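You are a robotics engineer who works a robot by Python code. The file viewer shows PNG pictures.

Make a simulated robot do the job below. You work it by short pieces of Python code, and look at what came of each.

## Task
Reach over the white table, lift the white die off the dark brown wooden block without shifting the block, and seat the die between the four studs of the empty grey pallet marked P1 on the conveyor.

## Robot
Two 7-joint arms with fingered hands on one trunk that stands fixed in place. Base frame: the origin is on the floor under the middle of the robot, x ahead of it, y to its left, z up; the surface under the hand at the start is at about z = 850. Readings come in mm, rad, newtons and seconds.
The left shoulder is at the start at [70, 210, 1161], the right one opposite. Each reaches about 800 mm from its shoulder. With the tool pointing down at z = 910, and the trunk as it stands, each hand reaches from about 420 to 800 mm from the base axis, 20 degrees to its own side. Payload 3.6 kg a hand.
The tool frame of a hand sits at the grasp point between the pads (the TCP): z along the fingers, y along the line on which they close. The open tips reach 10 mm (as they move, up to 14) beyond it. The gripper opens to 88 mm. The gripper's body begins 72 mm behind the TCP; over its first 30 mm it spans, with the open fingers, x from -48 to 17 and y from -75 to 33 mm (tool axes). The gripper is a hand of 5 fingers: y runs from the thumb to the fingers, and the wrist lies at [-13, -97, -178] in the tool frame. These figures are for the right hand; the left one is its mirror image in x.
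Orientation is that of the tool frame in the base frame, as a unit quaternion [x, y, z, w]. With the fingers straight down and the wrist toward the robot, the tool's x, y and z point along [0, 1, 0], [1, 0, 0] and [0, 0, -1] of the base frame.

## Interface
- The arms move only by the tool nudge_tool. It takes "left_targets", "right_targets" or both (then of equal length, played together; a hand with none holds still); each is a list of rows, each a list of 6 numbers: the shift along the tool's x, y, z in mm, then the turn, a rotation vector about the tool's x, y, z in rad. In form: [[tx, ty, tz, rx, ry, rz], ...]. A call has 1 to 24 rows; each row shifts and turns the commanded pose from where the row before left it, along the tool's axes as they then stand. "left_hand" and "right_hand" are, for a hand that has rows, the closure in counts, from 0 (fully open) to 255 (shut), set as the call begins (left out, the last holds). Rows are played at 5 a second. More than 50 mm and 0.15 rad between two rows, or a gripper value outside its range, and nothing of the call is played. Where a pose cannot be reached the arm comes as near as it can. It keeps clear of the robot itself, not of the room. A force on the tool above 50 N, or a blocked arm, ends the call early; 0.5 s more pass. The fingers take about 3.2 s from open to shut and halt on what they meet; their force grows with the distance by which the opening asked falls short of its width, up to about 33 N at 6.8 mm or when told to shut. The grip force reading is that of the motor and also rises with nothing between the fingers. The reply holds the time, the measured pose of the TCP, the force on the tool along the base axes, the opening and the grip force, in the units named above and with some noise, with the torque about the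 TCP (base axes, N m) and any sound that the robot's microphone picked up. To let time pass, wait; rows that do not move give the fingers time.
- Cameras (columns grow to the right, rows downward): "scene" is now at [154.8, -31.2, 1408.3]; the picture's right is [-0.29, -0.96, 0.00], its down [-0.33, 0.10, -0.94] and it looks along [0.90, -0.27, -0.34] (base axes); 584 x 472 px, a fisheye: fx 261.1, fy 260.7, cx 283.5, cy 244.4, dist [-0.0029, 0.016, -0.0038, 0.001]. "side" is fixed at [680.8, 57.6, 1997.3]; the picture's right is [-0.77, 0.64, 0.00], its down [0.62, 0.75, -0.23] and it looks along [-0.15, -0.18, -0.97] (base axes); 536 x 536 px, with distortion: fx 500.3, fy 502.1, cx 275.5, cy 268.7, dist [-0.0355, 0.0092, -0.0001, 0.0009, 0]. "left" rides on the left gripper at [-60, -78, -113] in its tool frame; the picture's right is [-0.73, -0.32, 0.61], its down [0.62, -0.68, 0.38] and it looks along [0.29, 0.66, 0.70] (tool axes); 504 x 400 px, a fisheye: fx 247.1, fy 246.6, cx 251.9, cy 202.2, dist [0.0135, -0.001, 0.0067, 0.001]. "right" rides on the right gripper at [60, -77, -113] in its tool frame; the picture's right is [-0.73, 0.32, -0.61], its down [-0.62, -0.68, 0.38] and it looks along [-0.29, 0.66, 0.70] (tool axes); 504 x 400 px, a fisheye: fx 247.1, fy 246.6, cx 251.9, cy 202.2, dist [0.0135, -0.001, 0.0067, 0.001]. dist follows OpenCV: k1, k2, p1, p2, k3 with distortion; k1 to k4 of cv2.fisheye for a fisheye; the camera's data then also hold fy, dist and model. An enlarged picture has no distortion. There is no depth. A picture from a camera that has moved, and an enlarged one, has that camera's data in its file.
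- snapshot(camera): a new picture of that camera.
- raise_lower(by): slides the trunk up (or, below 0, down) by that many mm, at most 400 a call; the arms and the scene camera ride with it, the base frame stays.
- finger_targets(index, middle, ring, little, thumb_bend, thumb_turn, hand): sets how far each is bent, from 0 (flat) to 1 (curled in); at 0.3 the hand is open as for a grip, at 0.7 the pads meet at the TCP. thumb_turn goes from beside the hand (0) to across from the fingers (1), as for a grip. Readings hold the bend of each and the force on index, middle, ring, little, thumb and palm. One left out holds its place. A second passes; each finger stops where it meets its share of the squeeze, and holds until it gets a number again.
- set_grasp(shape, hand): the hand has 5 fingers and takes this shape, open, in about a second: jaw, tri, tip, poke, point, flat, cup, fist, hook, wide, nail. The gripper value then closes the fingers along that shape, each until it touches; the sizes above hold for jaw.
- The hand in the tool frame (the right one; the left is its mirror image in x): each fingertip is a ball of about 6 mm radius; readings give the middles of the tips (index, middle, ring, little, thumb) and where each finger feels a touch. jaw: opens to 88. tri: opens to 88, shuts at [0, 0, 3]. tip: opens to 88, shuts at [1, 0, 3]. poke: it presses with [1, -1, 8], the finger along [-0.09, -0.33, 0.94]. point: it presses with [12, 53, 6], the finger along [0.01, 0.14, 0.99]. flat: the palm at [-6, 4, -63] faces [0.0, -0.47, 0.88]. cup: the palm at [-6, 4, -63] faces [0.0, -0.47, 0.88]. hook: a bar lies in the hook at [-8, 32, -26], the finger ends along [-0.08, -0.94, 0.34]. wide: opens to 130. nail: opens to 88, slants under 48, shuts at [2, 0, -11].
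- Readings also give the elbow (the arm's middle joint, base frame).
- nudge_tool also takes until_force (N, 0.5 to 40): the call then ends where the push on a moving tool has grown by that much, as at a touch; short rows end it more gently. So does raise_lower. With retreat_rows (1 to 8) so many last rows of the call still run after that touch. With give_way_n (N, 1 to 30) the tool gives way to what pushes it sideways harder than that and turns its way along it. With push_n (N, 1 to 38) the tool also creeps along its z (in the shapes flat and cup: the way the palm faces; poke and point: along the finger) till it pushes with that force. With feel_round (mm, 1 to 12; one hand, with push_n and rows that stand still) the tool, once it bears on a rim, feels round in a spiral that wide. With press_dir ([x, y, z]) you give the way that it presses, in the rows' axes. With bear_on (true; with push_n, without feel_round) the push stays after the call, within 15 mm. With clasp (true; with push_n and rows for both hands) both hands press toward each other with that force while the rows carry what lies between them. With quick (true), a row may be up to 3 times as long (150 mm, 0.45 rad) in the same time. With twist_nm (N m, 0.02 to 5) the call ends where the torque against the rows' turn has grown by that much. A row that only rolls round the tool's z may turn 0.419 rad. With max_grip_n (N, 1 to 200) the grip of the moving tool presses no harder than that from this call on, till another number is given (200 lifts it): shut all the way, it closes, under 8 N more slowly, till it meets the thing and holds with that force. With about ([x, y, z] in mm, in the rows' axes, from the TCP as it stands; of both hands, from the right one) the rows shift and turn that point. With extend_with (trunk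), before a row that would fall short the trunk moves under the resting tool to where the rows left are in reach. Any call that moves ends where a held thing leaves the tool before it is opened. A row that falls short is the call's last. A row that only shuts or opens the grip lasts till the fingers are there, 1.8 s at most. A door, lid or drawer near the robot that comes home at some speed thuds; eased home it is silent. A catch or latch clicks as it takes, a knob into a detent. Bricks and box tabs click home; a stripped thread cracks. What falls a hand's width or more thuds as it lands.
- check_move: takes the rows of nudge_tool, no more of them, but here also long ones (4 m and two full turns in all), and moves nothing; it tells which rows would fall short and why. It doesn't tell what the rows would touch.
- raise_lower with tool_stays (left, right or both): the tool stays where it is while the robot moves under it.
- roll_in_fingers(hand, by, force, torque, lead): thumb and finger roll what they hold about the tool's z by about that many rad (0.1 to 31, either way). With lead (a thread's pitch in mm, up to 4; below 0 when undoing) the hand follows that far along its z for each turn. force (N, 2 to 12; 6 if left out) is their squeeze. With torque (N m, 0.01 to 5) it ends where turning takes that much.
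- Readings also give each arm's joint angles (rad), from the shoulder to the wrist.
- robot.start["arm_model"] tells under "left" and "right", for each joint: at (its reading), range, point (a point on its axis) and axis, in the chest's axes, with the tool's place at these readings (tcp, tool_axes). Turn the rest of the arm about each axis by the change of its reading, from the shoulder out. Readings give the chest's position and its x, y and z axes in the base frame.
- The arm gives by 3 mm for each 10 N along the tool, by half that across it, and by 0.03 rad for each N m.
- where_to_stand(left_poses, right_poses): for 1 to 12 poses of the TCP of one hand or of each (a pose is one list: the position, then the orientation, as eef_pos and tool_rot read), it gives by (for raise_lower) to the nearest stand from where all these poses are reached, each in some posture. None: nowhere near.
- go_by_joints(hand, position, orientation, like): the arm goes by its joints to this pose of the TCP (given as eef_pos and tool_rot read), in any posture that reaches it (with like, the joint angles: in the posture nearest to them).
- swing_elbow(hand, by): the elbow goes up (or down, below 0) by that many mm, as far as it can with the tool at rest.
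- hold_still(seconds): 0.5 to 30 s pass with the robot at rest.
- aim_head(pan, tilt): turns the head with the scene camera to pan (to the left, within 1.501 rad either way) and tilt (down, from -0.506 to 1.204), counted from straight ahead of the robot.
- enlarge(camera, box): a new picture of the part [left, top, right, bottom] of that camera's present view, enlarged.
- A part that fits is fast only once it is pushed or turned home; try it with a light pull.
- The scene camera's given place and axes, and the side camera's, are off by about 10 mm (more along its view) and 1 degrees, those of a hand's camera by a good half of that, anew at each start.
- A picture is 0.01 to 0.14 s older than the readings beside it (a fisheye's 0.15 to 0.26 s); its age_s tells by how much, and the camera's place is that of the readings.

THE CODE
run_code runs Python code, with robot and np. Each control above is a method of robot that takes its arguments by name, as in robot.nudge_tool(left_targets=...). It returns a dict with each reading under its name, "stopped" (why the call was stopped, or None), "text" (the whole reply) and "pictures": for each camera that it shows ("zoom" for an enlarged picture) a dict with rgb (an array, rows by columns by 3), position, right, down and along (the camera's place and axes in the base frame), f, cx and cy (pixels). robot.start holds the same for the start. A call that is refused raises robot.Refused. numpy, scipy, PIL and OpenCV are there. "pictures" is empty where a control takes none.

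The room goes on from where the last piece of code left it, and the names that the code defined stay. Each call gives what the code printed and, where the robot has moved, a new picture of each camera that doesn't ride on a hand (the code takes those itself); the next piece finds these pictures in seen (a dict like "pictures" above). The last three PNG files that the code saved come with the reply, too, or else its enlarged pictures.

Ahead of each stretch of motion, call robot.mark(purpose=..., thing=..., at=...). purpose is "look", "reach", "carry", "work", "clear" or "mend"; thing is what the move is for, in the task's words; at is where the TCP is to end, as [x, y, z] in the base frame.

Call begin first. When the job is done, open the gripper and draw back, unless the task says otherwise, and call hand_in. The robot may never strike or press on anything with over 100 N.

Request:
begin()

```text
The code runs in /workdir/runs/start0.
time: 0.0
left_eef_pos: [498.0, 375.4, 1093.9]
left_tool_rot: [0.707, 0.707, -0.001, -0.001]
left_wrist_force: [0.7, -0.5, 0.9]
left_torque: [-0.01, 0.0, -0.01]
left_width: 87.7
left_gripper_force: 0.1
left_shape: jaw
left_bend: [0.3, 0.3, 0.3, 0.3, 0.3, 0.97]
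left_finger forces: [0.1, 0.0, 0.1, 0.0, 0.0, 0.0]
left_fingertips: [[-5.0, 49.0, 3.1], [9.0, 50.1, 2.6], [23.2, 50.7, 0.5], [35.1, 47.7, -15.6], [-0.1, -50.4, 1.0]]
left_joint angles: [-0.319, 1.885, 0.48, 1.923, 1.569, -1.035, 0.569]
left_elbow: [126.8, 498.7, 1253.4]
right_eef_pos: [402.7, -399.1, 1100.9]
right_tool_rot: [0.706, 0.708, 0.0, -0.001]
right_wrist_force: [-0.6, -0.6, 0.1]
right_torque: [0.02, -0.01, -0.01]
right_width: 87.8
right_gripper_force: 0.0
right_shape: jaw
right_bend: [0.3, 0.3, 0.3, 0.3, 0.3, 0.97]
right_finger forces: [0.1, 0.1, 0.0, 0.1, 0.0, 0.0]
right_fingertips: [[4.8, 49.1, 2.7], [-9.4, 49.9, 3.3], [-23.0, 50.0, 0.1], [-36.3, 47.9, -15.6], [0.2, -50.2, 1.6]]
right_joint angles: [0.513, 2.112, -0.414, 2.168, -1.347, 0.838, -2.712]
right_elbow: [20.9, -476.8, 1303.5]
trunk travel left (down, up): [-697.0, 243.0]
chest position: [2.0, -0.7, 1160.9]
chest axes: [[1.0, 0.0, -0.0015], [0.0, 1.0, 0.0], [0.0015, 0.0, 1.0]]
head pan, tilt: [-0.295, 0.346]
at 0 s; pictures: scene, side
```

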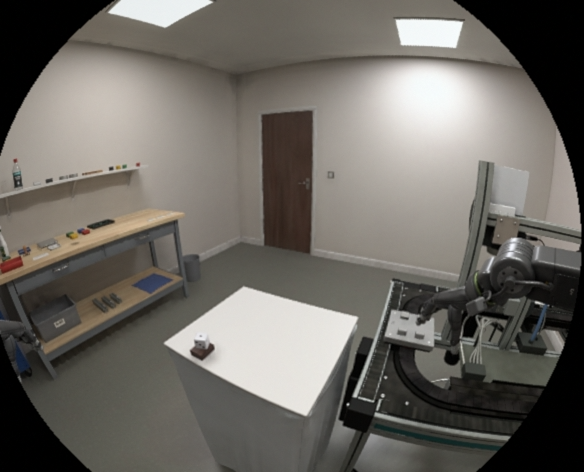

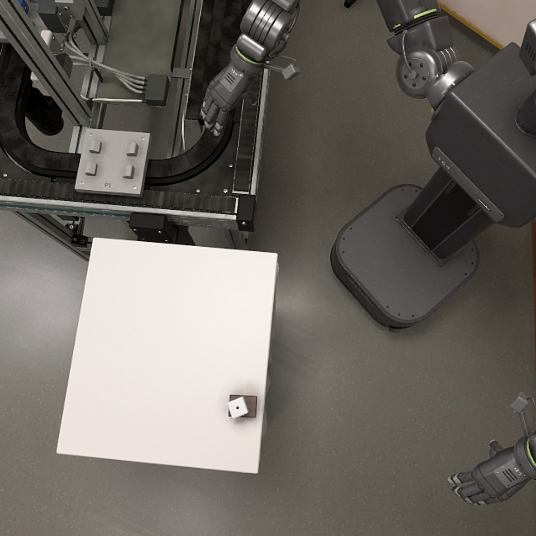

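```python
from PIL import Image
import json
print(robot.start.keys())
print(robot.start['arm_model'])
for k,v in robot.start['pictures'].items():
    print(k,{a:b for a,b in v.items() if a!='rgb'})
def save(p,name):
    Image.fromarray(p['rgb']).save(name)
def info(p): return {a:b for a,b in p.items() if a!='rgb'}
zs1=robot.enlarge(camera='side',box=[205,372,275,442])['pictures']['zoom']; save(zs1,'zs1.png'); print(info(zs1))
zs2=robot.enlarge(camera='side',box=[63,112,163,212])['pictures']['zoom']; save(zs2,'zs2.png'); print(info(zs2))
zc1=robot.enlarge(camera='scene',box=[172,316,232,376])['pictures']['zoom']; save(zc1,'zc1.png'); print(info(zc1))
```

```text
dict_keys(['stopped', 'text', 'time', 'left_eef_pos', 'left_tool_rot', 'left_wrist_force', 'left_torque', 'left_width', 'left_gripper_force', 'left_shape', 'left_bend', 'left_finger forces', 'left_fingertips', 'left_joint angles', 'left_elbow', 'right_eef_pos', 'right_tool_rot', 'right_wrist_force', 'right_torque', 'right_width', 'right_gripper_force', 'right_shape', 'right_bend', 'right_finger forces', 'right_fingertips', 'right_joint angles', 'right_elbow', 'trunk travel left (down, up)', 'chest position', 'chest axes', 'head pan, tilt', 'pictures', 'arm_model'])
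{'left': {'at': [-0.31957, 1.88408, 0.47997, 1.92388, 1.5687, -1.03498, 0.5688], 'range': [[-1.15192, 2.96706], [-0.40143, 2.56563], [-2.56563, 2.56563], [0.03491, 2.51327], [-2.86234, 2.86234], [-1.41372, 1.41372], [-3.00197, 3.00197]], 'point': [[68.3, 142.4, 0.2], [68.3, 210.3, 0.2], [77.2, 297.8, 27.2], [126.4, 498.0, 94.1], [221.5, 479.4, 106.3], [396.9, 387.9, 112.3], [430.1, 387.9, 68.4]], 'axis': [[0.0, -1.0, 0.0], [0.9499, 0.0, -0.3127], [-0.0964, -0.9513, -0.2928], [0.1748, 0.2734, -0.9459], [-0.8861, 0.4625, -0.0301], [-0.4289, -0.8429, -0.325], [-0.6034, -0.0005, 0.7974]], 'slides': [False, False, False, False, False, False, False], 'tcp': [494.2, 375.3, -65.3], 'tool_axes': [[-0.0007, 1.0, 0.0001], [1.0, 0.0007, 0.002], [0.002, 0.0001, -1.0]]}, 'right': {'at': [0.51365, 2.1122, -0.41312, 2.16752, -1.34757, 0.83706, -2.71242], 'range': [[-1.15192, 2.96706], [-0.40143, 2.56563], [-2.56563, 2.56563], [0.03491, 2.51327], [-2.86234, 2.86234], [-1.41372, 1.41372], [-3.00197, 3.00197]], 'point': [[68.3, -142.4, 0.2], [68.3, -210.3, 0.2], [44.9, -289.2, 41.5], [18.5, -479.2, 142.2], [116.0, -474.3, 143.7], [302.6, -412.8, 118.7], [335.8, -412.7, 74.8]], 'axis': [[0.0, -1.0, 0.0], [-0.8702, 0.0, -0.4927], [-0.2539, -0.857, 0.4485], [-0.0373, 0.472, 0.8808], [0.9422, 0.3104, -0.1264], [-0.333, 0.9092, -0.25], [0.6032, 0.0017, -0.7976]], 'slides': [False, False, False, False, False, False, False], 'tcp': [399.8, -399.9, -58.9], 'tool_axes': [[-0.0013, 1.0, 0.0011], [1.0, 0.0013, 0.0017], [0.0017, 0.0011, -1.0]]}}
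scene {'position': array([ 154.8,  -31.2, 1408.3]), 'right': array([-2.908e-01, -9.568e-01,  4.000e-04]), 'down': array([-0.3255,  0.0985, -0.9404]), 'along': array([ 0.8997, -0.2736, -0.3401]), 'f': 261.1, 'cx': 283.5, 'cy': 244.4, 'fy': 260.7, 'dist': array([-0.0029,  0.016 , -0.0038,  0.001 ]), 'model': 'fisheye', 'age_s': 0.221}
right {'position': array([ 325.3, -341.4, 1214.4]), 'right': array([ 0.3244, -0.7269,  0.6053]), 'down': array([-0.6821, -0.623 , -0.3827]), 'along': array([ 0.6553, -0.2888, -0.698 ]), 'f': 247.1, 'cx': 251.9, 'cy': 202.2, 'fy': 246.6, 'dist': array([ 0.0135, -0.001 ,  0.0067,  0.001 ]), 'model': 'fisheye', 'age_s': 0.218}
left {'position': array([ 419.5,  315.3, 1206.5]), 'right': array([-0.3242, -0.7268, -0.6056]), 'down': array([-0.6812,  0.6235, -0.3837]), 'along': array([ 0.6565,  0.2881, -0.6972]), 'f': 247.1, 'cx': 251.9, 'cy': 202.2, 'fy': 246.6, 'dist': array([ 0.0135, -0.001 ,  0.0067,  0.001 ]), 'model': 'fisheye', 'age_s': 0.184}
side {'position': array([ 680.8,   57.6, 1997.3]), 'right': array([-0.769 ,  0.6393,  0.    ]), 'down': array([ 0.6219,  0.748 , -0.2319]), 'along': array([-0.1482, -0.1783, -0.9728]), 'f': 500.3, 'cx': 275.5, 'cy': 268.7, 'fy': 502.1, 'dist': array([-0.0355,  0.0092, -0.0001,  0.0009,  0.    ]), 'model': 'radial', 'age_s': 0.099}
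{'position': array([ 680.8,   57.6, 1997.3]), 'right': array([-0.769 ,  0.6393,  0.    ]), 'down': array([ 0.6219,  0.748 , -0.2319]), 'along': array([-0.1482, -0.1783, -0.9728]), 'f': 3806.6, 'cx': 539.7, 'cy': -784.6, 'age_s': 0.099}
{'position': array([ 680.8,   57.6, 1997.3]), 'right': array([-0.769 ,  0.6393,  0.    ]), 'down': array([ 0.6219,  0.748 , -0.2319]), 'along': array([-0.1482, -0.1783, -0.9728]), 'f': 2630.8, 'cx': 1129.3, 'cy': 831.5, 'age_s': 0.099}
{'position': array([ 154.8,  -31.2, 1408.3]), 'right': array([-2.908e-01, -9.568e-01,  4.000e-04]), 'down': array([-0.3255,  0.0985, -0.9404]), 'along': array([ 0.8997, -0.2736, -0.3401]), 'f': 1902.8, 'cx': 963.8, 'cy': -543.9, 'age_s': 0.221}
at 0 s; pictures: zs1.png, zs2.png, zc1.png
```

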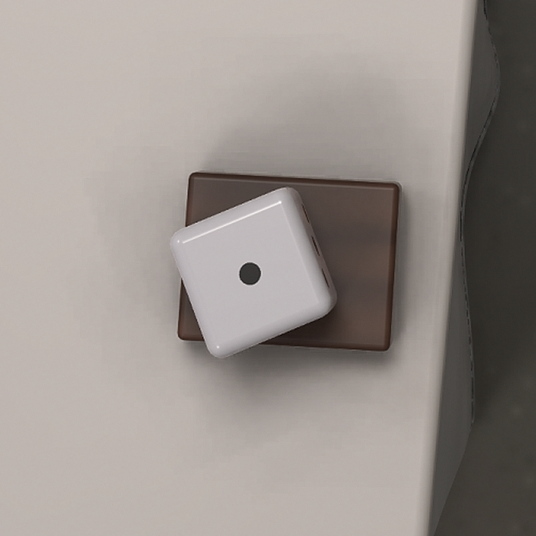

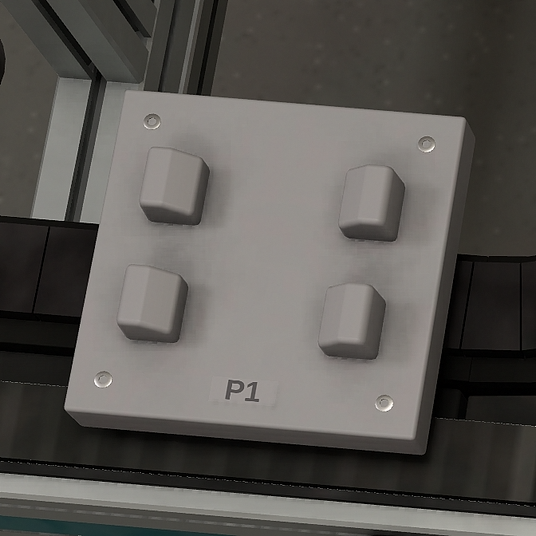

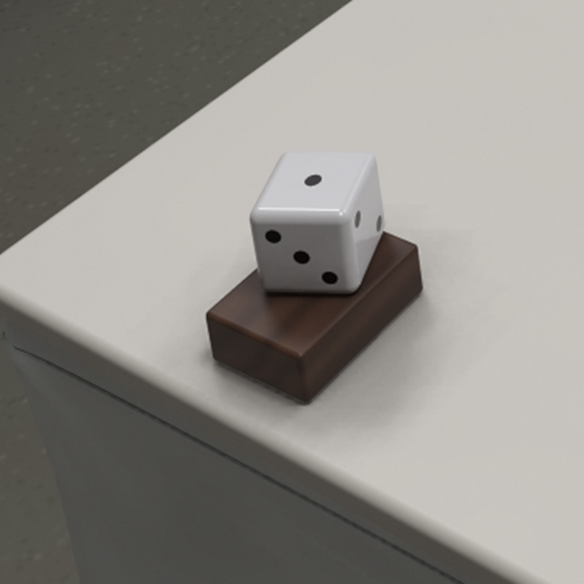

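```python
zc2=robot.enlarge(camera='scene',box=[375,295,445,365])['pictures']['zoom']; save(zc2,'zc2.png'); print(info(zc2))
r0=robot.snapshot(camera='right')['pictures']['right']; save(r0,'r0.png')
l0=robot.snapshot(camera='left')['pictures']['left']; save(l0,'l0.png')
```

```text
{'position': array([ 154.8,  -31.2, 1408.3]), 'right': array([-2.908e-01, -9.568e-01,  4.000e-04]), 'down': array([-0.3255,  0.0985, -0.9404]), 'along': array([ 0.8997, -0.2736, -0.3401]), 'f': 1439.2, 'cx': -533.2, 'cy': -273.4, 'age_s': 0.221}
at 0 s; pictures: zc2.png, r0.png, l0.png
```

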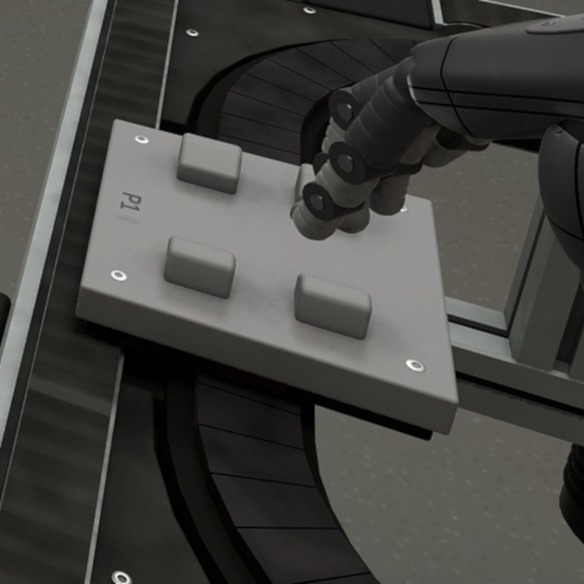

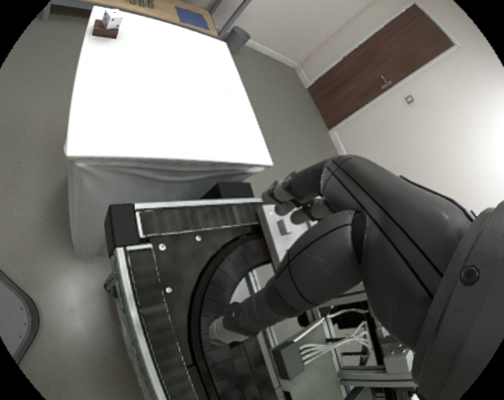

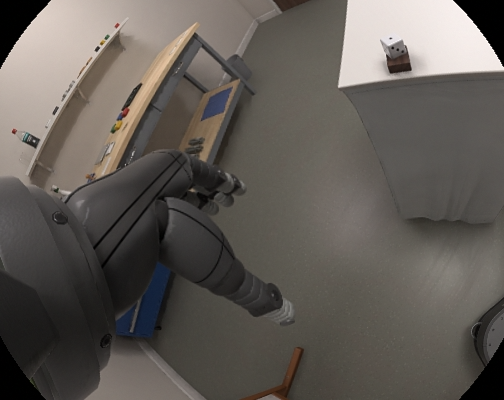

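```python
zl1=robot.enlarge(camera='left',box=[366,24,426,84])['pictures']['zoom']; save(zl1,'zl1.png'); print(info(zl1))
zr1=robot.enlarge(camera='right',box=[82,0,132,50])['pictures']['zoom']; save(zr1,'zr1.png'); print(info(zr1))
zr2=robot.enlarge(camera='right',box=[240,185,330,275])['pictures']['zoom']; save(zr2,'zr2.png'); print(info(zr2))
```

```text
{'position': array([ 419.5,  315.3, 1206.5]), 'right': array([-0.3242, -0.7268, -0.6056]), 'down': array([-0.6812,  0.6235, -0.3837]), 'along': array([ 0.6565,  0.2881, -0.6972]), 'f': 950.1, 'cx': -510.1, 'cy': 1036.2, 'age_s': 0.184}
{'position': array([ 325.3, -341.4, 1214.4]), 'right': array([ 0.3244, -0.7269,  0.6053]), 'down': array([-0.6821, -0.623 , -0.3827]), 'along': array([ 0.6553, -0.2888, -0.698 ]), 'f': 921.5, 'cx': 1042.9, 'cy': 1217.3, 'age_s': 0.218}
{'position': array([ 325.3, -341.4, 1214.4]), 'right': array([ 0.3244, -0.7269,  0.6053]), 'down': array([-0.6821, -0.623 , -0.3827]), 'along': array([ 0.6553, -0.2888, -0.698 ]), 'f': 1303.6, 'cx': 64.7, 'cy': 93.9, 'age_s': 0.218}
at 0 s; pictures: zl1.png, zr1.png, zr2.png
```

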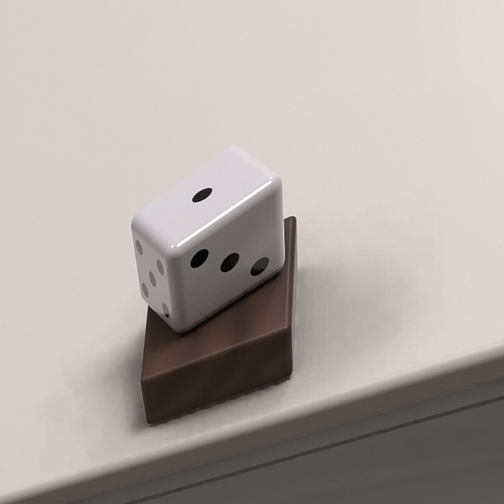

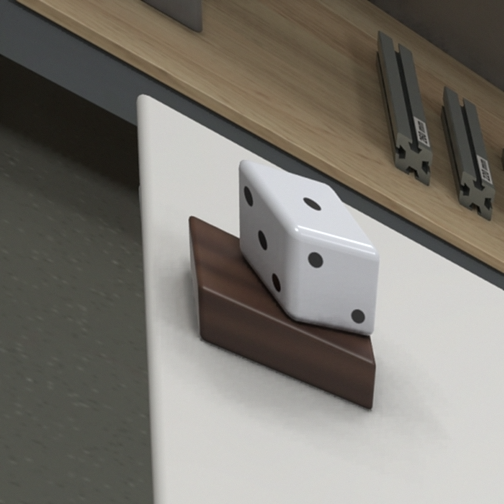

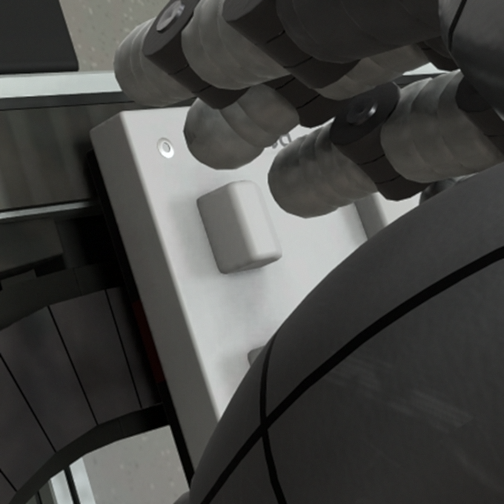

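```python
import cv2
from scipy.spatial.transform import Rotation as Rot
from scipy.optimize import least_squares
def ray(p,u,v):
    if p.get('model')=='fisheye':
        K=np.array([[p['f'],0,p['cx']],[0,p['fy'],p['cy']],[0,0,1]])
        x,y=cv2.fisheye.undistortPoints(np.array([[[u,v]]],float),K,np.array(p['dist'],float))[0,0]
    elif p.get('model')=='radial':
        K=np.array([[p['f'],0,p['cx']],[0,p['fy'],p['cy']],[0,0,1]])
        x,y=cv2.undistortPoints(np.array([[[u,v]]],float),K,np.array(p['dist'],float))[0,0]
    else:
        x,y=(u-p['cx'])/p['f'],(v-p['cy'])/p['f']
    d=x*p['right']+y*p['down']+p['along']
    return np.array(p['position'],float),d/np.linalg.norm(d)
def tri(rs):
    A=np.zeros((3,3));b=np.zeros(3)
    for o,d in rs:
        M=np.eye(3)-np.outer(d,d);A+=M;b+=M@o
    X=np.linalg.solve(A,b)
    return X,[round(float(np.linalg.norm(np.cross(X-o,d))),1) for o,d in rs]
def onz(p,u,v,z):
    o,d=ray(p,u,v); return o+d*(z-o[2])/d[2]
def blob(p,u,v,r=16,dark=True):
    g=p['rgb'].astype(float).mean(2)
    u=int(round(u));v=int(round(v))
    w=g[v-r:v+r+1,u-r:u+r+1]
    c=w[r-1:r+2,r-1:r+2].mean(); bg=np.median(w)
    m=((w<(c+bg)/2) if dark else (w>(c+bg)/2)).astype(np.uint8)
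    n,lab=cv2.connectedComponents(m)
    ys,xs=np.nonzero(lab==lab[r,r])
    return xs.mean()+u-r,ys.mean()+v-r
np.set_printoptions(precision=2,suppress=True)
obs={
'top':[(zs1,250,273),(zc1,313,180),(zl1,202,195),(zr1,312,204)],
'3a':[(zc1,273,236),(zl1,199,258),(zr1,249,196)],
'3b':[(zc1,301,257),(zl1,229,262),(zr1,263,240)],
'3c':[(zc1,330,277),(zl1,260,266),(zr1,276,283)],
'2a':[(zc1,358,218),(zr1,315,260)],
'2b':[(zc1,379,223),(zr1,358,317)],
}
for k in obs:
    obs[k]=[(p,)+blob(p,u,v,14) if k!='2b' else (p,u,v) for p,u,v in obs[k]]
    print(k,[(round(u,1),round(v,1)) for p,u,v in obs[k]],tri([ray(*o) for o in obs[k]]))
obs.update({
'sA':[(zs2,384,403),(zc2,119,275),(zr2,166.5,148)],
'sB':[(zs2,103,379.5),(zc2,141.5,139.5)],
'sC':[(zs2,426,144),(zc2,415,365.5)],
})
for k in ['sA','sB','sC']: print(k,tri([ray(*o) for o in obs[k]]))
```

```text
top [(np.float64(249.5), np.float64(273.4)), (np.float64(312.7), np.float64(179.9)), (np.float64(201.8), np.float64(194.6)), (np.float64(311.7), np.float64(203.6))] (array([768.47,  35.06, 922.69]), [3.0, 3.8, 4.3, 1.0])
3a [(np.float64(272.7), np.float64(236.2)), (np.float64(199.0), np.float64(258.0)), (np.float64(248.0), np.float64(195.8))] (array([755.44,  48.34, 912.68]), [3.5, 4.1, 1.1])
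3b [(np.float64(301.2), np.float64(257.0)), (np.float64(229.2), np.float64(262.1)), (np.float64(262.1), np.float64(239.8))] (array([752.65,  39.61, 903.62]), [3.7, 4.3, 1.1])
3c [(np.float64(329.2), np.float64(277.5)), (np.float64(259.1), np.float64(266.3)), (np.float64(275.8), np.float64(282.4))] (array([749.86,  30.9 , 894.51]), [3.8, 4.3, 1.1])
2a [(np.float64(357.1), np.float64(218.9)), (np.float64(315.0), np.float64(259.5))] (array([750.71,  17.62, 914.06]), [1.3, 1.3])
2b [(379, 223), (358, 317)] (array([767.76,  11.57, 895.99]), [1.2, 1.2])
sA (array([ 639.71, -522.13,  887.89]), [8.5, 9.4, 3.6])
sB (array([ 730.85, -616.45,  883.32]), [9.3, 9.3])
sC (array([ 547.57, -617.77,  881.69]), [9.0, 9.0])
at 0 s; pictures: none, as the robot has not moved
```

```python
def proj(p,X):
    X=np.atleast_2d(X)-p['position']
    c=np.stack([X@p['right'],X@p['down'],X@p['along']],1)
    if p.get('model')=='fisheye':
        r=np.hypot(c[:,0],c[:,1]); th=np.arctan2(r,c[:,2]); k=p['dist']
        td=th*(1+k[0]*th**2+k[1]*th**4+k[2]*th**6+k[3]*th**8)
        return np.stack([p['cx']+p['f']*td*c[:,0]/r,p['cy']+p['fy']*td*c[:,1]/r],1)
    if p.get('model')=='radial':
        K=np.array([[p['f'],0,p['cx']],[0,p['fy'],p['cy']],[0,0,1]])
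        return cv2.projectPoints(c,np.zeros(3),np.zeros(3),K,np.array(p['dist'],float))[0][:,0]
    return np.stack([p['cx']+p['f']*c[:,0]/c[:,2],p['cy']+p['f']*c[:,1]/c[:,2]],1)
def tips(st,h):
    return Rot.from_quat(st[h+'_tool_rot']).apply(np.array(st[h+'_fingertips']))+np.array(st[h+'_eef_pos'])
def overlay(p,Xs,name,rad=6,scale=2):
    im=cv2.resize(p['rgb'],None,fx=scale,fy=scale,interpolation=cv2.INTER_CUBIC)
    for X,uv in zip(Xs,proj(p,Xs)):
        r=rad*p['f']/((X-p['position'])@p['along'])
        c=tuple(int(round((a+0.5)*scale-0.5)) for a in uv)
        cv2.circle(im,c,max(1,int(r*scale)),(255,0,0),1); cv2.circle(im,c,1,(255,0,0),-1)
    Image.fromarray(im).save(name)
S0=robot.start
zsr=robot.enlarge(camera='side',box=[175,70,265,160])['pictures']['zoom']; overlay(zsr,tips(S0,'right'),'a.png')
zsl=robot.enlarge(camera='side',box=[430,440,520,530])['pictures']['zoom']; overlay(zsl,tips(S0,'left'),'b.png')
zcr=robot.enlarge(camera='scene',box=[390,280,490,380])['pictures']['zoom']; overlay(zcr,tips(S0,'right'),'c.png')
```

```text
at 0 s; pictures: a.png, b.png, c.png
```

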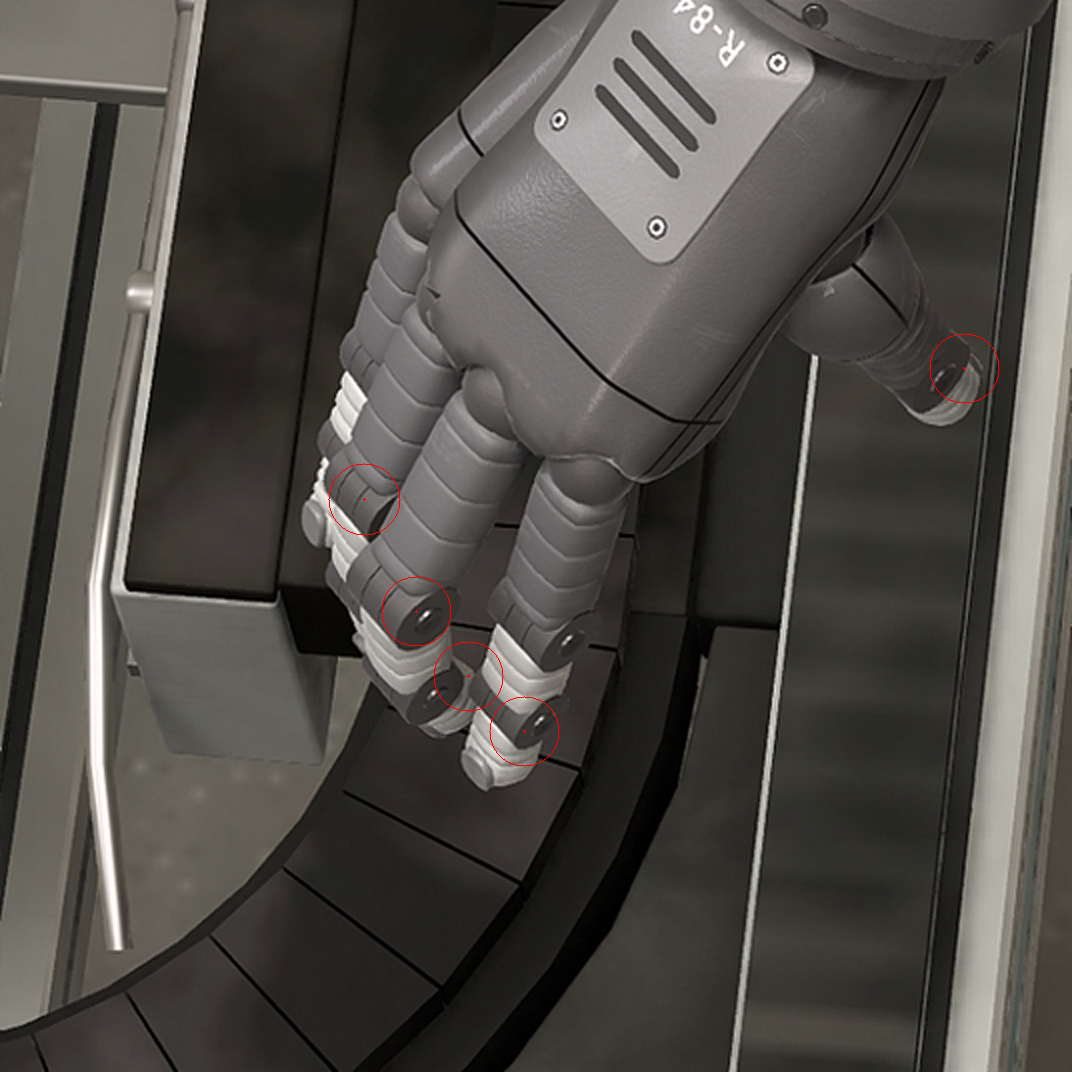

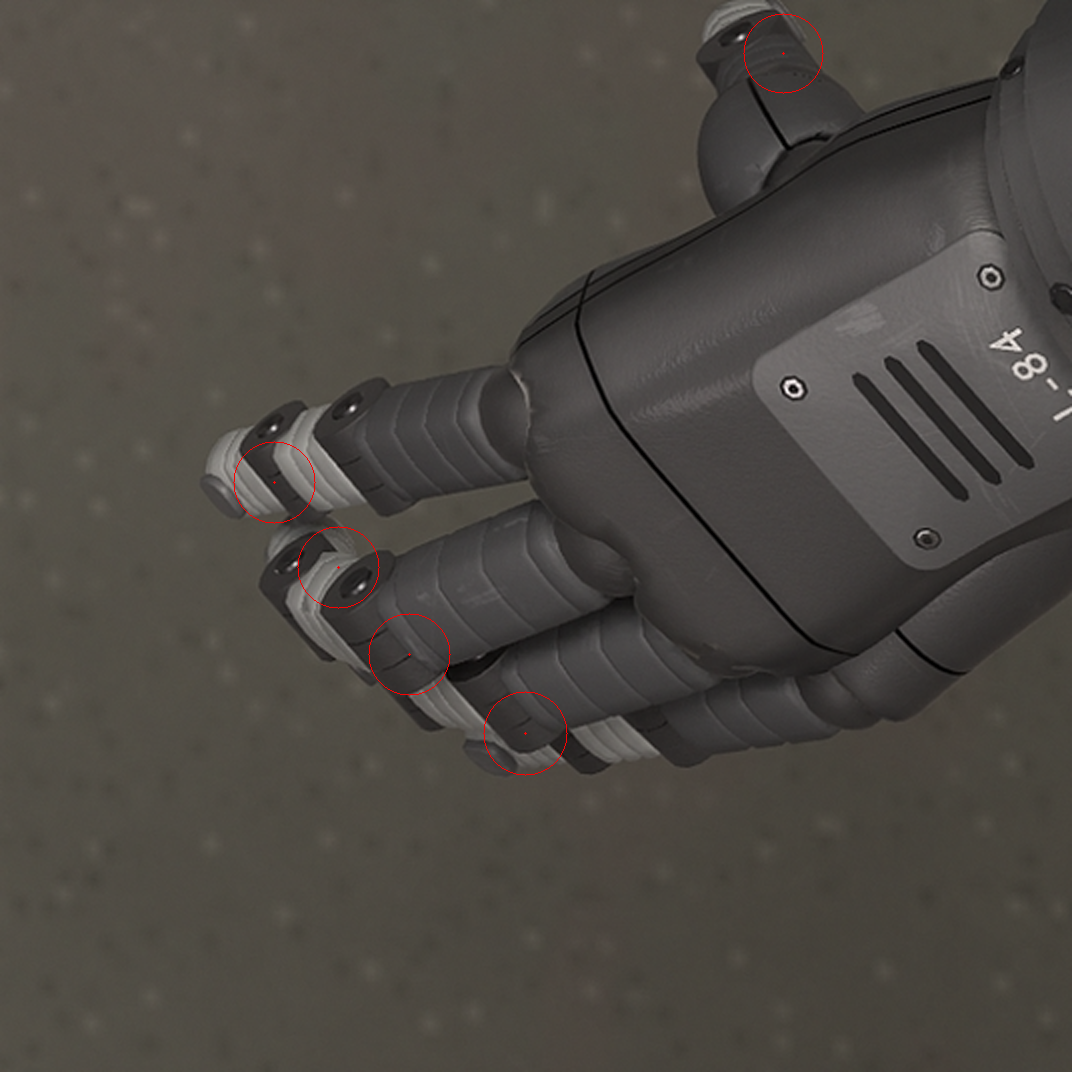

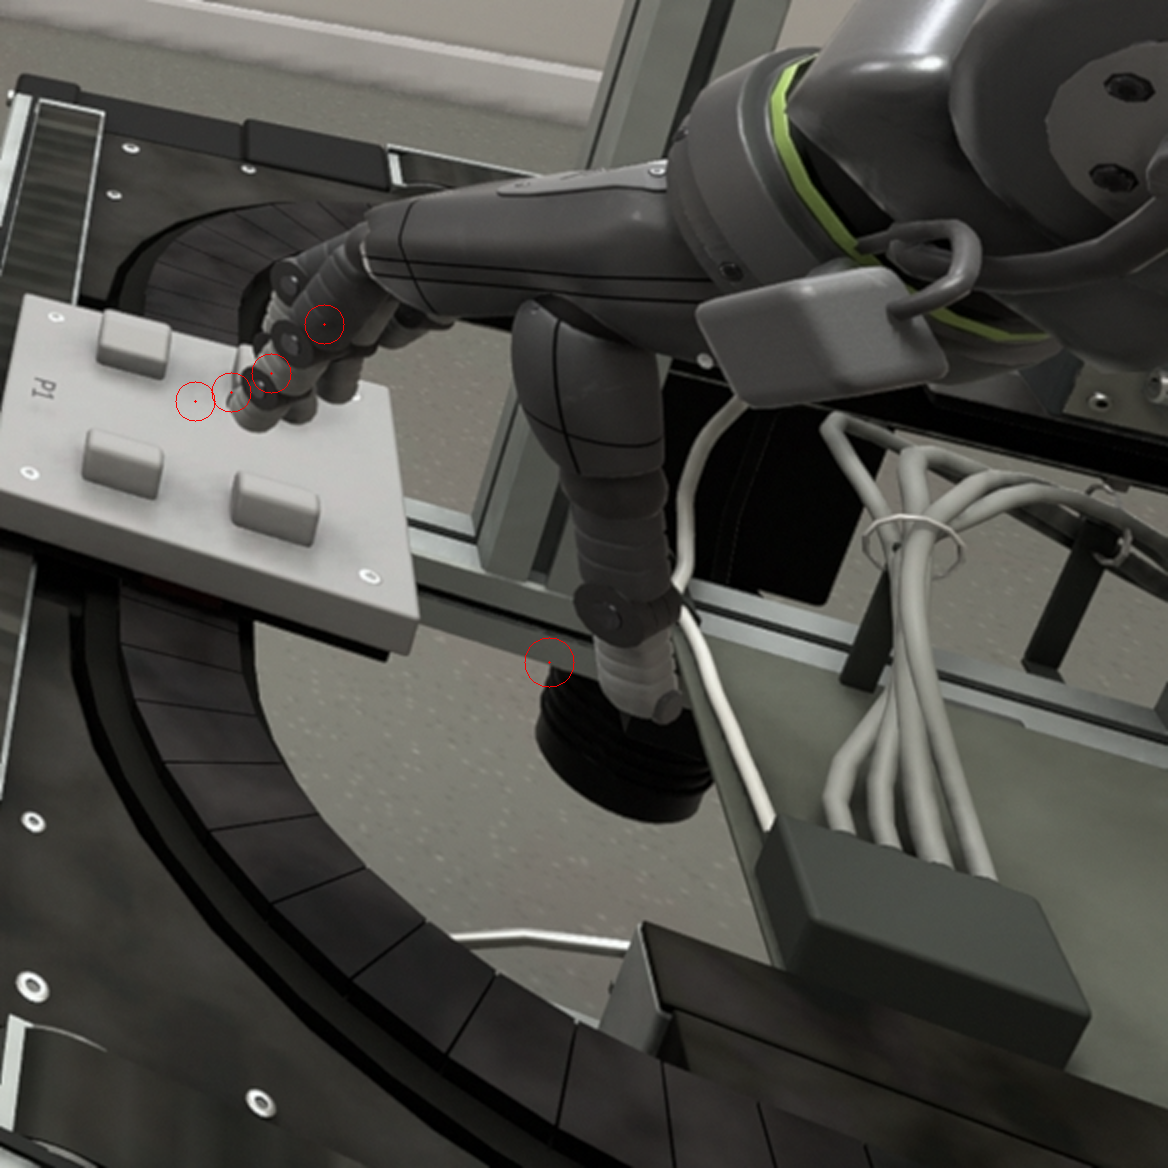

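```python
zs3=robot.enlarge(camera='side',box=[170,140,270,240])['pictures']['zoom']; save(zs3,'a.png')
zc3=robot.enlarge(camera='scene',box=[335,355,425,445])['pictures']['zoom']; save(zc3,'b.png')
zr3=robot.enlarge(camera='right',box=[95,185,215,305])['pictures']['zoom']; save(zr3,'c.png')
```

```text
at 0 s; pictures: a.png, b.png, c.png
```

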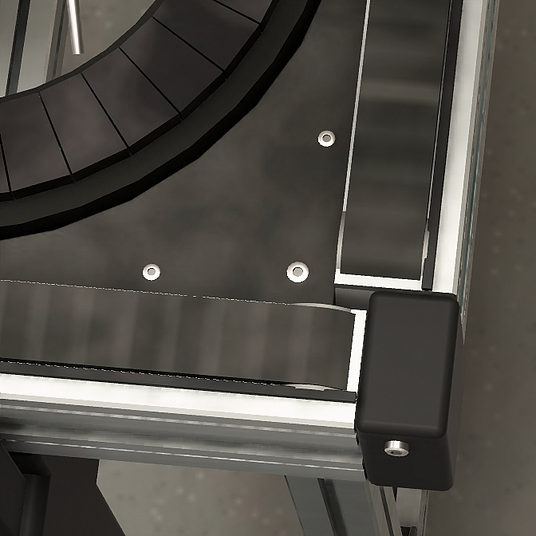

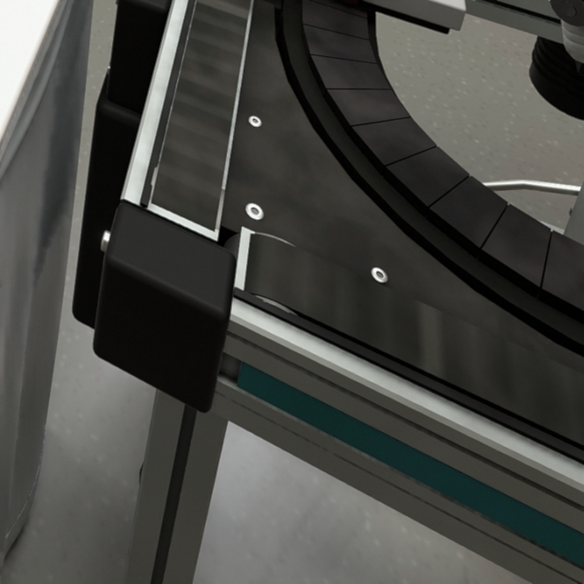

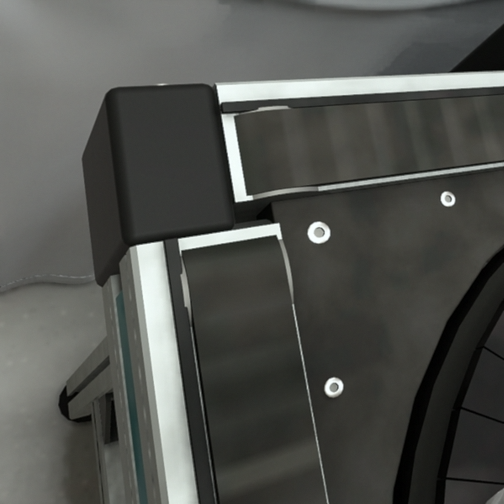

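```python
zr4=robot.enlarge(camera='right',box=[170,165,360,355])['pictures']['zoom']; overlay(zr4,tips(S0,'right'),'a2.png')
zl4=robot.enlarge(camera='left',box=[140,150,330,340])['pictures']['zoom']; overlay(zl4,tips(S0,'left'),'b2.png')
zc4=robot.enlarge(camera='scene',box=[0,305,75,380])['pictures']['zoom']; overlay(zc4,tips(S0,'left'),'c2.png')
```

```text
at 0 s; pictures: a2.png, b2.png, c2.png
```

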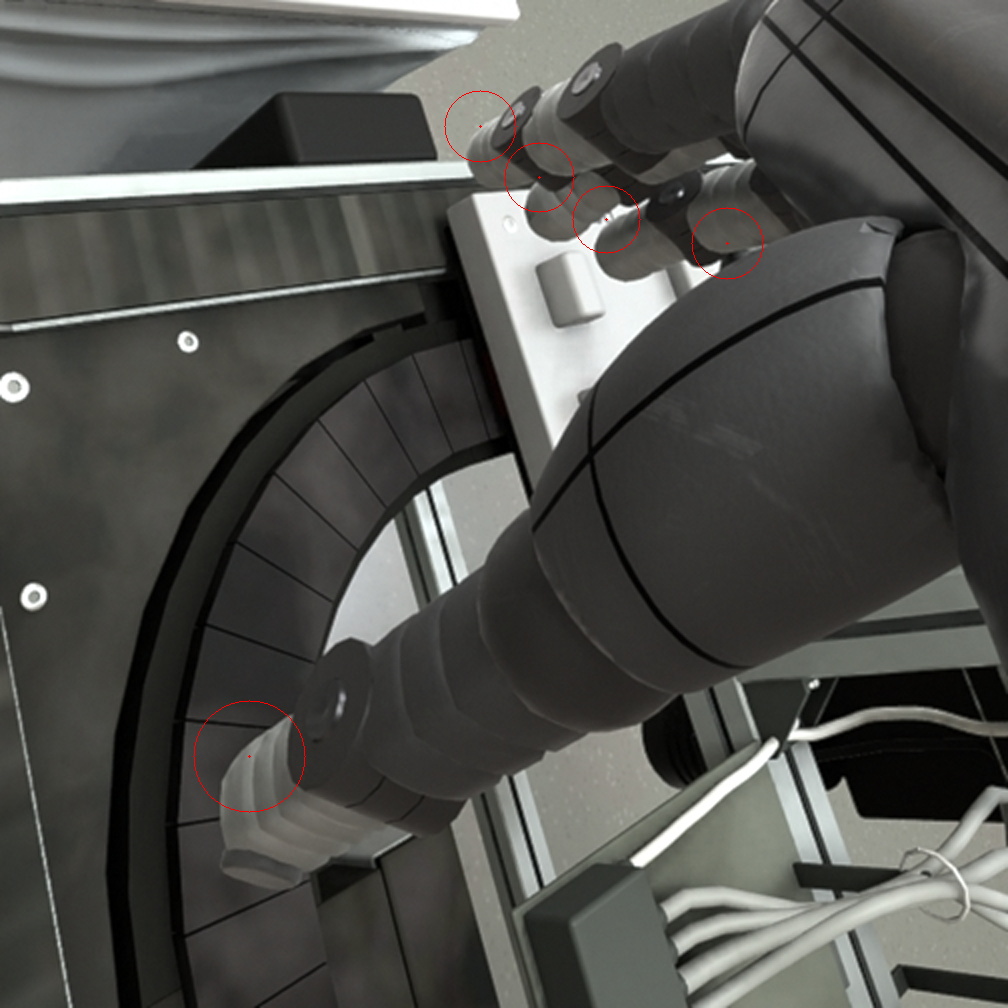

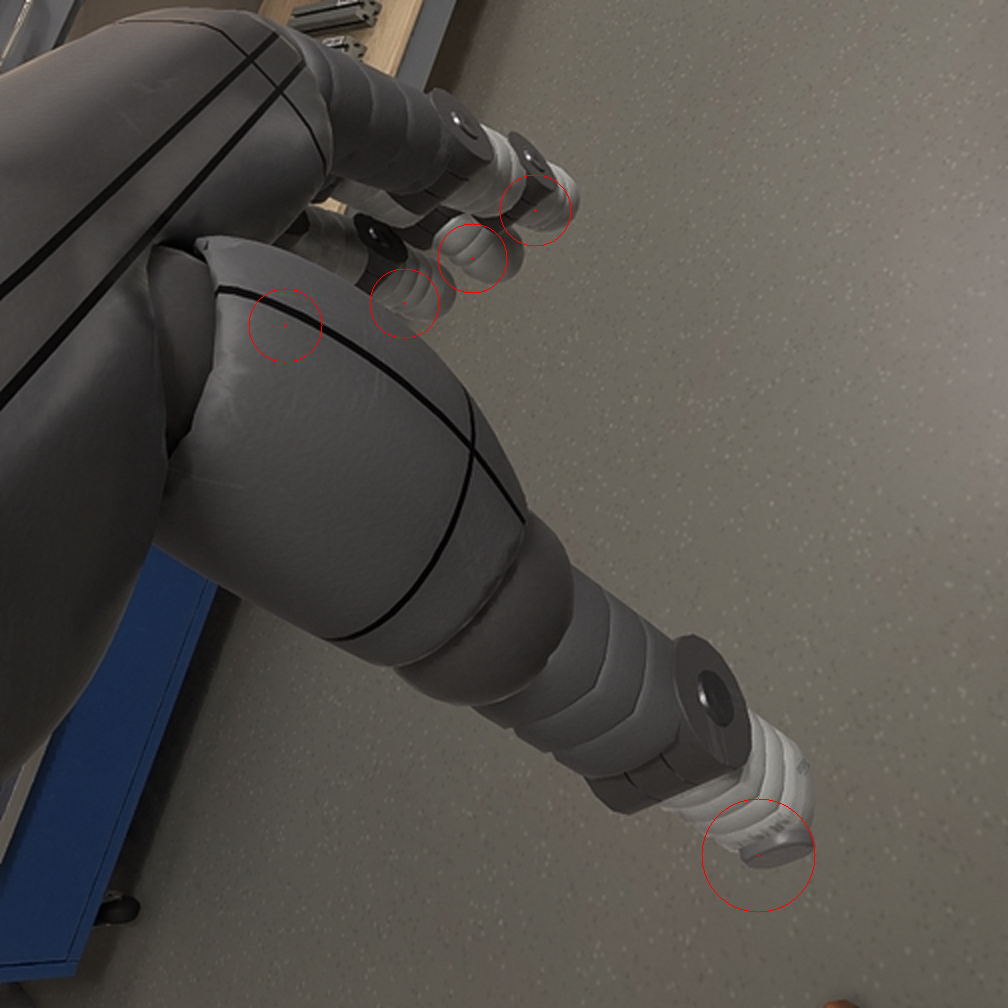

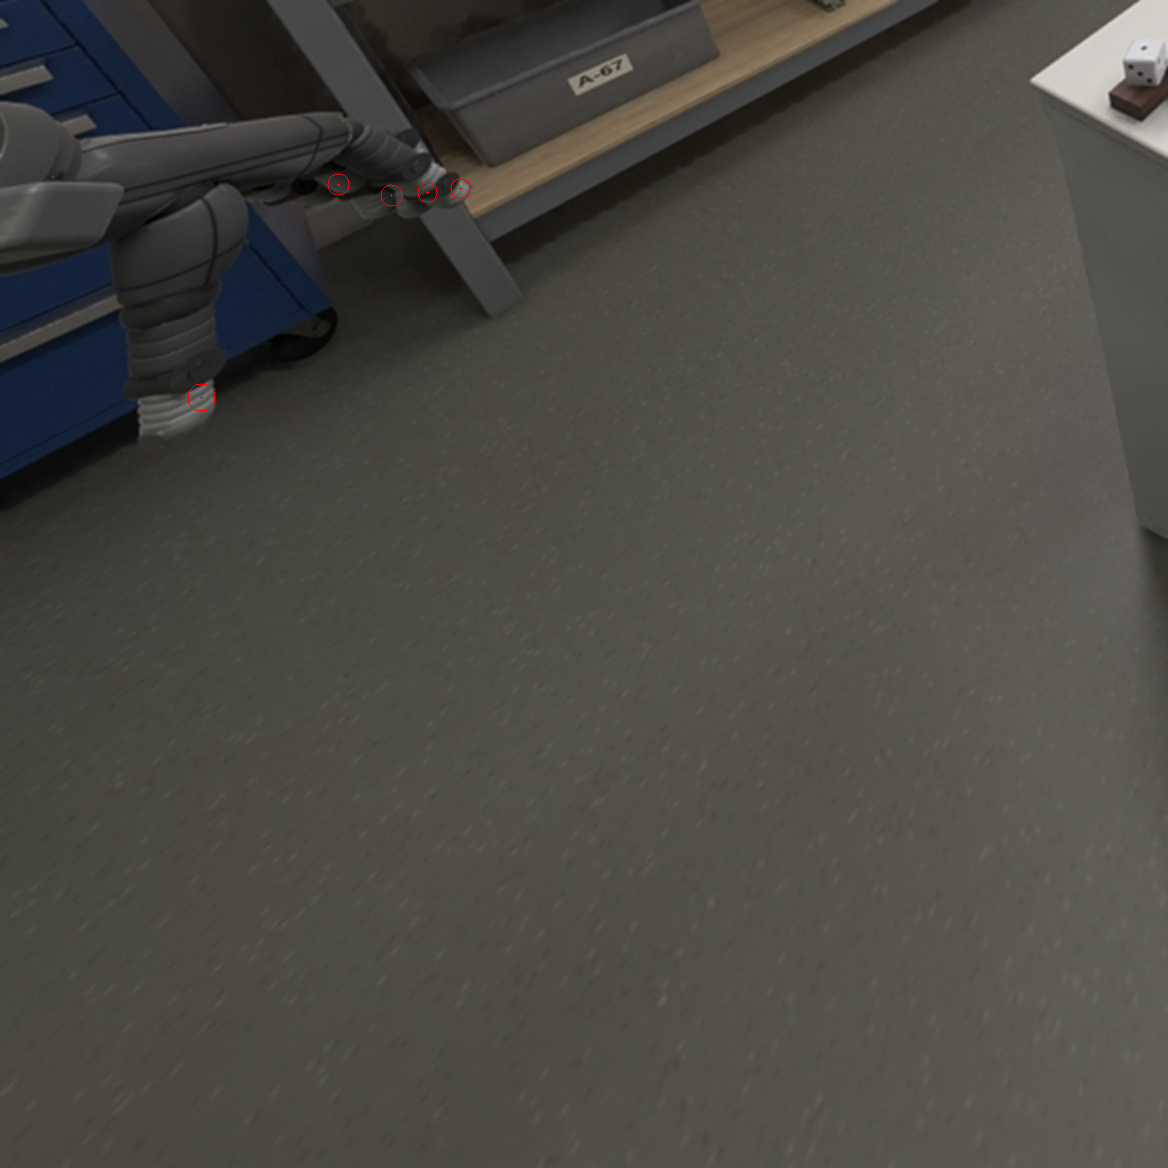

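```python
def tag(p,cam,st):
    p['cam']=cam; p['st']=st; return p
for p in (zs1,zs2,zs3,zsr,zsl): tag(p,'side',S0)
for p in (zc1,zc2,zc3,zc4,zcr): tag(p,'scene',S0)
for p in (zr1,zr2,zr3,zr4): tag(p,'right',S0)
for p in (zl1,zl4): tag(p,'left',S0)
for c in ('side','scene','right','left'): tag(S0['pictures'][c],c,S0)
def h2(p,u,v): return (p,(u+.5)/2-.5,(v+.5)/2-.5)
obs.update({'c1':[(zs3,151.5,271.5),(zc3,254.7,121),(zr3,447.7,199)],
 'c2':[(zs3,297.5,271.7),(zc3,254.3,211.3),(zr3,318.7,232.3)],
 'c3':[(zs3,326.5,138.3),(zc3,379,274.7),(zr3,333.7,387)]})
# known fingertip obs: (hand, idx, pic,u,v)
tipobs=[('right',0)+h2(zsr,498,755),('right',4)+h2(zsr,942,392),('left',0)+h2(zsl,243,468),('left',1)+h2(zsl,305,557),
('right',0)+h2(zcr,257,410),('right',1)+h2(zcr,297,405),('right',2)+h2(zcr,340,383),('right',4)+h2(zcr,632,690),
('right',0)+h2(zr4,502,157),('right',1)+h2(zr4,560,207),('right',2)+h2(zr4,629,250),('right',4)+h2(zr4,277,815),
('left',0)+h2(zl4,545,197),('left',1)+h2(zl4,489,250),('left',2)+h2(zl4,421,288),('left',4)+h2(zl4,760,795),('left',4)+h2(zc4,185,415)]
hobs={'cross':[('right',)+h2(zr4,591,452),('left',)+h2(zl4,474,441)],
'ipip':[('right',)+h2(zr4,586,78),('left',)+h2(zl4,462,122),('right',)+h2(zsr,568,638),('left',)+h2(zsl,347,406),('right',)+h2(zcr,291,343)],
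'idip':[('right',)+h2(zr4,514,117),('left',)+h2(zl4,534,161),('right',)+h2(zsr,537,722),('left',)+h2(zsl,272,427),('right',)+h2(zcr,262,383)],
'tip_':[('right',)+h2(zr4,327,712),('left',)+h2(zl4,716,697),('right',)+h2(zsr,947,374),('left',)+h2(zsl,735,35),('right',)+h2(zcr,607,617),('left',)+h2(zc4,196,371)],
'mpip':[('right',)+h2(zsr,426,617),('left',)+h2(zsl,355,583),('right',)+h2(zcr,291,283)],
'b1':[('right',)+h2(zsr,657,227),('left',)+h2(zsl,793,388),('right',)+h2(zcr,522,183)],
'b2':[('right',)+h2(zsr,559,119),('left',)+h2(zsl,927,538)],
'b3':[('right',)+h2(zsr,777,62),('left',)+h2(zsl,990,277),('right',)+h2(zcr,657,170)]}
CAMS=['side','scene','right','left']
corr={c:np.zeros(6) for c in CAMS}
def fix(p,cr=None):
    c=(cr or corr)[p['cam']]
    R=np.stack([p['right'],p['down'],p['along']],1)
    R2=R@Rot.from_rotvec(c[3:]).as_matrix()
    q=dict(p); q['position']=p['position']+R@c[:3]; q['right'],q['down'],q['along']=R2.T
    return q
def hand2w(st,h,X):
    X=np.array(X,float)*([-1,1,1] if h=='left' else [1,1,1])
    return Rot.from_quat(st[h+'_tool_rot']).apply(X)+np.array(st[h+'_eef_pos'])
same_z=[['c1','c2','c3'],['sA','sB','sC'],['3a','2a'],['3c','2b']]
W={};H={}
def BA(verbose=True):
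    wk=list(obs);hk=list(hobs)
    for k in wk:
        if k not in W: W[k]=tri([ray(fix(p),u,v) for p,u,v in obs[k]])[0]
    for k in hk:
        if k not in H: H[k]=np.array([0,0,-50.])
    x0=np.concatenate([corr[c] for c in CAMS]+[W[k] for k in wk]+[H[k] for k in hk])
    def unpack(x):
        cr={c:x[6*i:6*i+6] for i,c in enumerate(CAMS)}
        n=6*len(CAMS)
        w={k:x[n+3*i:n+3*i+3] for i,k in enumerate(wk)}; n+=3*len(wk)
        h={k:x[n+3*i:n+3*i+3] for i,k in enumerate(hk)}
        return cr,w,h
    def res(x,rep=False):
        cr,w,h=unpack(x); r=[]; cache={}
        def e(name,p,u,v,X,s):
            if id(p) not in cache: cache[id(p)]=fix(p,cr)
            o,d=ray(cache[id(p)],u,v); t=X-o; t=t-d*(t@d); r.append(t/s)
            if rep and np.linalg.norm(t)>1.0: print('  res',name,p['cam'],t)
        for k in wk:
            for p,u,v in obs[k]: e(k,p,u,v,w[k],0.5)
        for k in hk:
            for hd,p,u,v in hobs[k]: e(k,p,u,v,hand2w(p['st'],hd,h[k]),0.7)
        for hd,i,p,u,v in tipobs: e('tip%s%d'%(hd,i),p,u,v,tips(p['st'],hd)[i],1.2)
        for c in CAMS:
            s=1 if c in('side','scene') else 0.6
            r.append(cr[c][:3]/(np.array([7,7,14])*s)); r.append(cr[c][3:]/(0.012*s))
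        for g in same_z:
            r.append(np.array([w[k][2]-w[g[0]][2] for k in g[1:]])/0.5)
        return np.concatenate(r)
    sol=least_squares(res,x0,x_scale='jac',loss='soft_l1',f_scale=2)
    cr,w,h=unpack(sol.x); corr.update(cr);W.update(w);H.update(h)
    if verbose:
        res(sol.x,True)
        sd=np.sqrt(np.diag(np.linalg.pinv(sol.jac.T@sol.jac))); _,ws,_=unpack(sd)
        for c in CAMS: print(c,corr[c][:3],np.degrees(corr[c][3:]))
        for k in wk: print(k,W[k],ws[k])
        for k in hk: print(k,H[k])
BA()
```

```text
res idip scene [-0.3   0.72 -1.18]
  res tipright4 side [-0.04 -1.18  0.61]
  res tipright1 scene [1.03 0.53 0.31]
  res tipright2 scene [ 1.05  1.21 -0.58]
  res tipright4 scene [-0.01 -0.92  1.11]
  res tipright4 right [1.   0.38 0.  ]
  res tipleft4 scene [-1.03  0.71 -0.01]
side [ 1.55 -7.13 -4.72] [-0.3   0.1   0.23]
scene [-4.2   1.5  12.35] [ 0.06 -0.47  0.2 ]
right [-1.75 -4.77 -0.16] [ 0.14 -0.54  0.25]
left [-0.86  0.13 -9.2 ] [-0.58 -0.3   0.26]
top [764.98  38.52 928.47] [1.18 0.46 1.75]
3a [750.6   52.57 919.46] [1.37 0.56 1.8 ]
3b [747.82  44.05 910.49] [1.38 0.56 1.83]
3c [745.07  35.57 901.46] [1.38 0.56 1.86]
2a [750.77  24.12 919.46] [1.51 0.64 1.83]
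2b [767.84  18.4  901.43] [1.58 0.64 1.9 ]
sA [ 638.99 -510.7   894.06] [1.16 1.19 1.6 ]
sB [ 729.29 -601.05  893.98] [1.33 1.52 1.7 ]
sC [ 548.72 -600.65  894.1 ] [1.04 1.47 1.6 ]
c1 [ 522.52 -423.27  852.45] [1.14 1.01 1.57]
c2 [ 471.13 -380.17  852.41] [1.06 0.88 1.58]
c3 [ 419.62 -423.12  852.47] [1.02 1.01 1.6 ]
cross [ 17.33 -31.45 -56.23]
ipip [ 13.48  36.62 -30.57]
idip [ 11.46  44.06 -10.64]
tip_ [  8.6  -45.55 -16.39]
mpip [ -2.28  52.98 -35.28]
b1 [  1.24   0.8  -97.44]
b2 [-24.17  -0.09 -95.12]
b3 [   1.34  -24.5  -115.35]
at 0 s; pictures: none, as the robot has not moved
```

```python
PC=(W['sB']+W['sC'])/2
pu=(W['sB']-W['sA']);pu[2]=0;pu/=np.linalg.norm(pu); pv=np.array([-pu[1],pu[0],0]); print(PC,pu,pv)
def pal(X): d=X-PC; return np.array([d@pu,d@pv,d[2]])
def ortho(p,C,u,v,half,name,s=6,grid=10):
    n=int(2*half*s); a=(np.arange(n)+.5)/s-half
    U,V=np.meshgrid(a,-a); X=C+U.reshape(-1,1)*u+V.reshape(-1,1)*v
    uv=proj(fix(p),X).reshape(n,n,2).astype(np.float32)
    im=cv2.remap(p['rgb'],uv[...,0],uv[...,1],cv2.INTER_CUBIC)
    for g in np.arange(-(half//grid)*grid,half+1,grid):
        for g2 in np.arange(-(half//grid)*grid,half+1,grid):
            cv2.circle(im,(int((g+half)*s),int((g2+half)*s)),3 if g==0 and g2==0 else 1,(255,0,0),-1)
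    Image.fromarray(im).save(name)
ortho(zs2,PC,pu,pv,80,'a.png')
zc5=tag(robot.enlarge(camera='scene',box=[420,140,584,400])['pictures']['zoom'],'scene',S0); save(zc5,'b.png')
zs5=tag(robot.enlarge(camera='side',box=[0,0,230,230])['pictures']['zoom'],'side',S0); save(zs5,'c.png')
for uv in [(165,280),(228,298),(295,321),(366,340),(177,176),(236,194)]: print(pal(onz(fix(zc2),*uv,PC[2])))
for uv in [(197,198),(222,272)]: print(pal(onz(fix(zr2),*uv,PC[2])))
```

```text
[ 639.   -600.85  894.04] [ 0.71 -0.71  0.  ] [0.71 0.71 0.  ]
[-56.53  42.88   0.  ]
[-55.8   14.58   0.  ]
[-57.96 -14.5    0.  ]
[-56.18 -44.15   0.  ]
[36.79 43.28  0.  ]
[34.85 13.92  0.  ]
[-56.52  43.55   0.  ]
[-56.3   15.22   0.  ]
at 0 s; pictures: a.png, b.png, c.png
```

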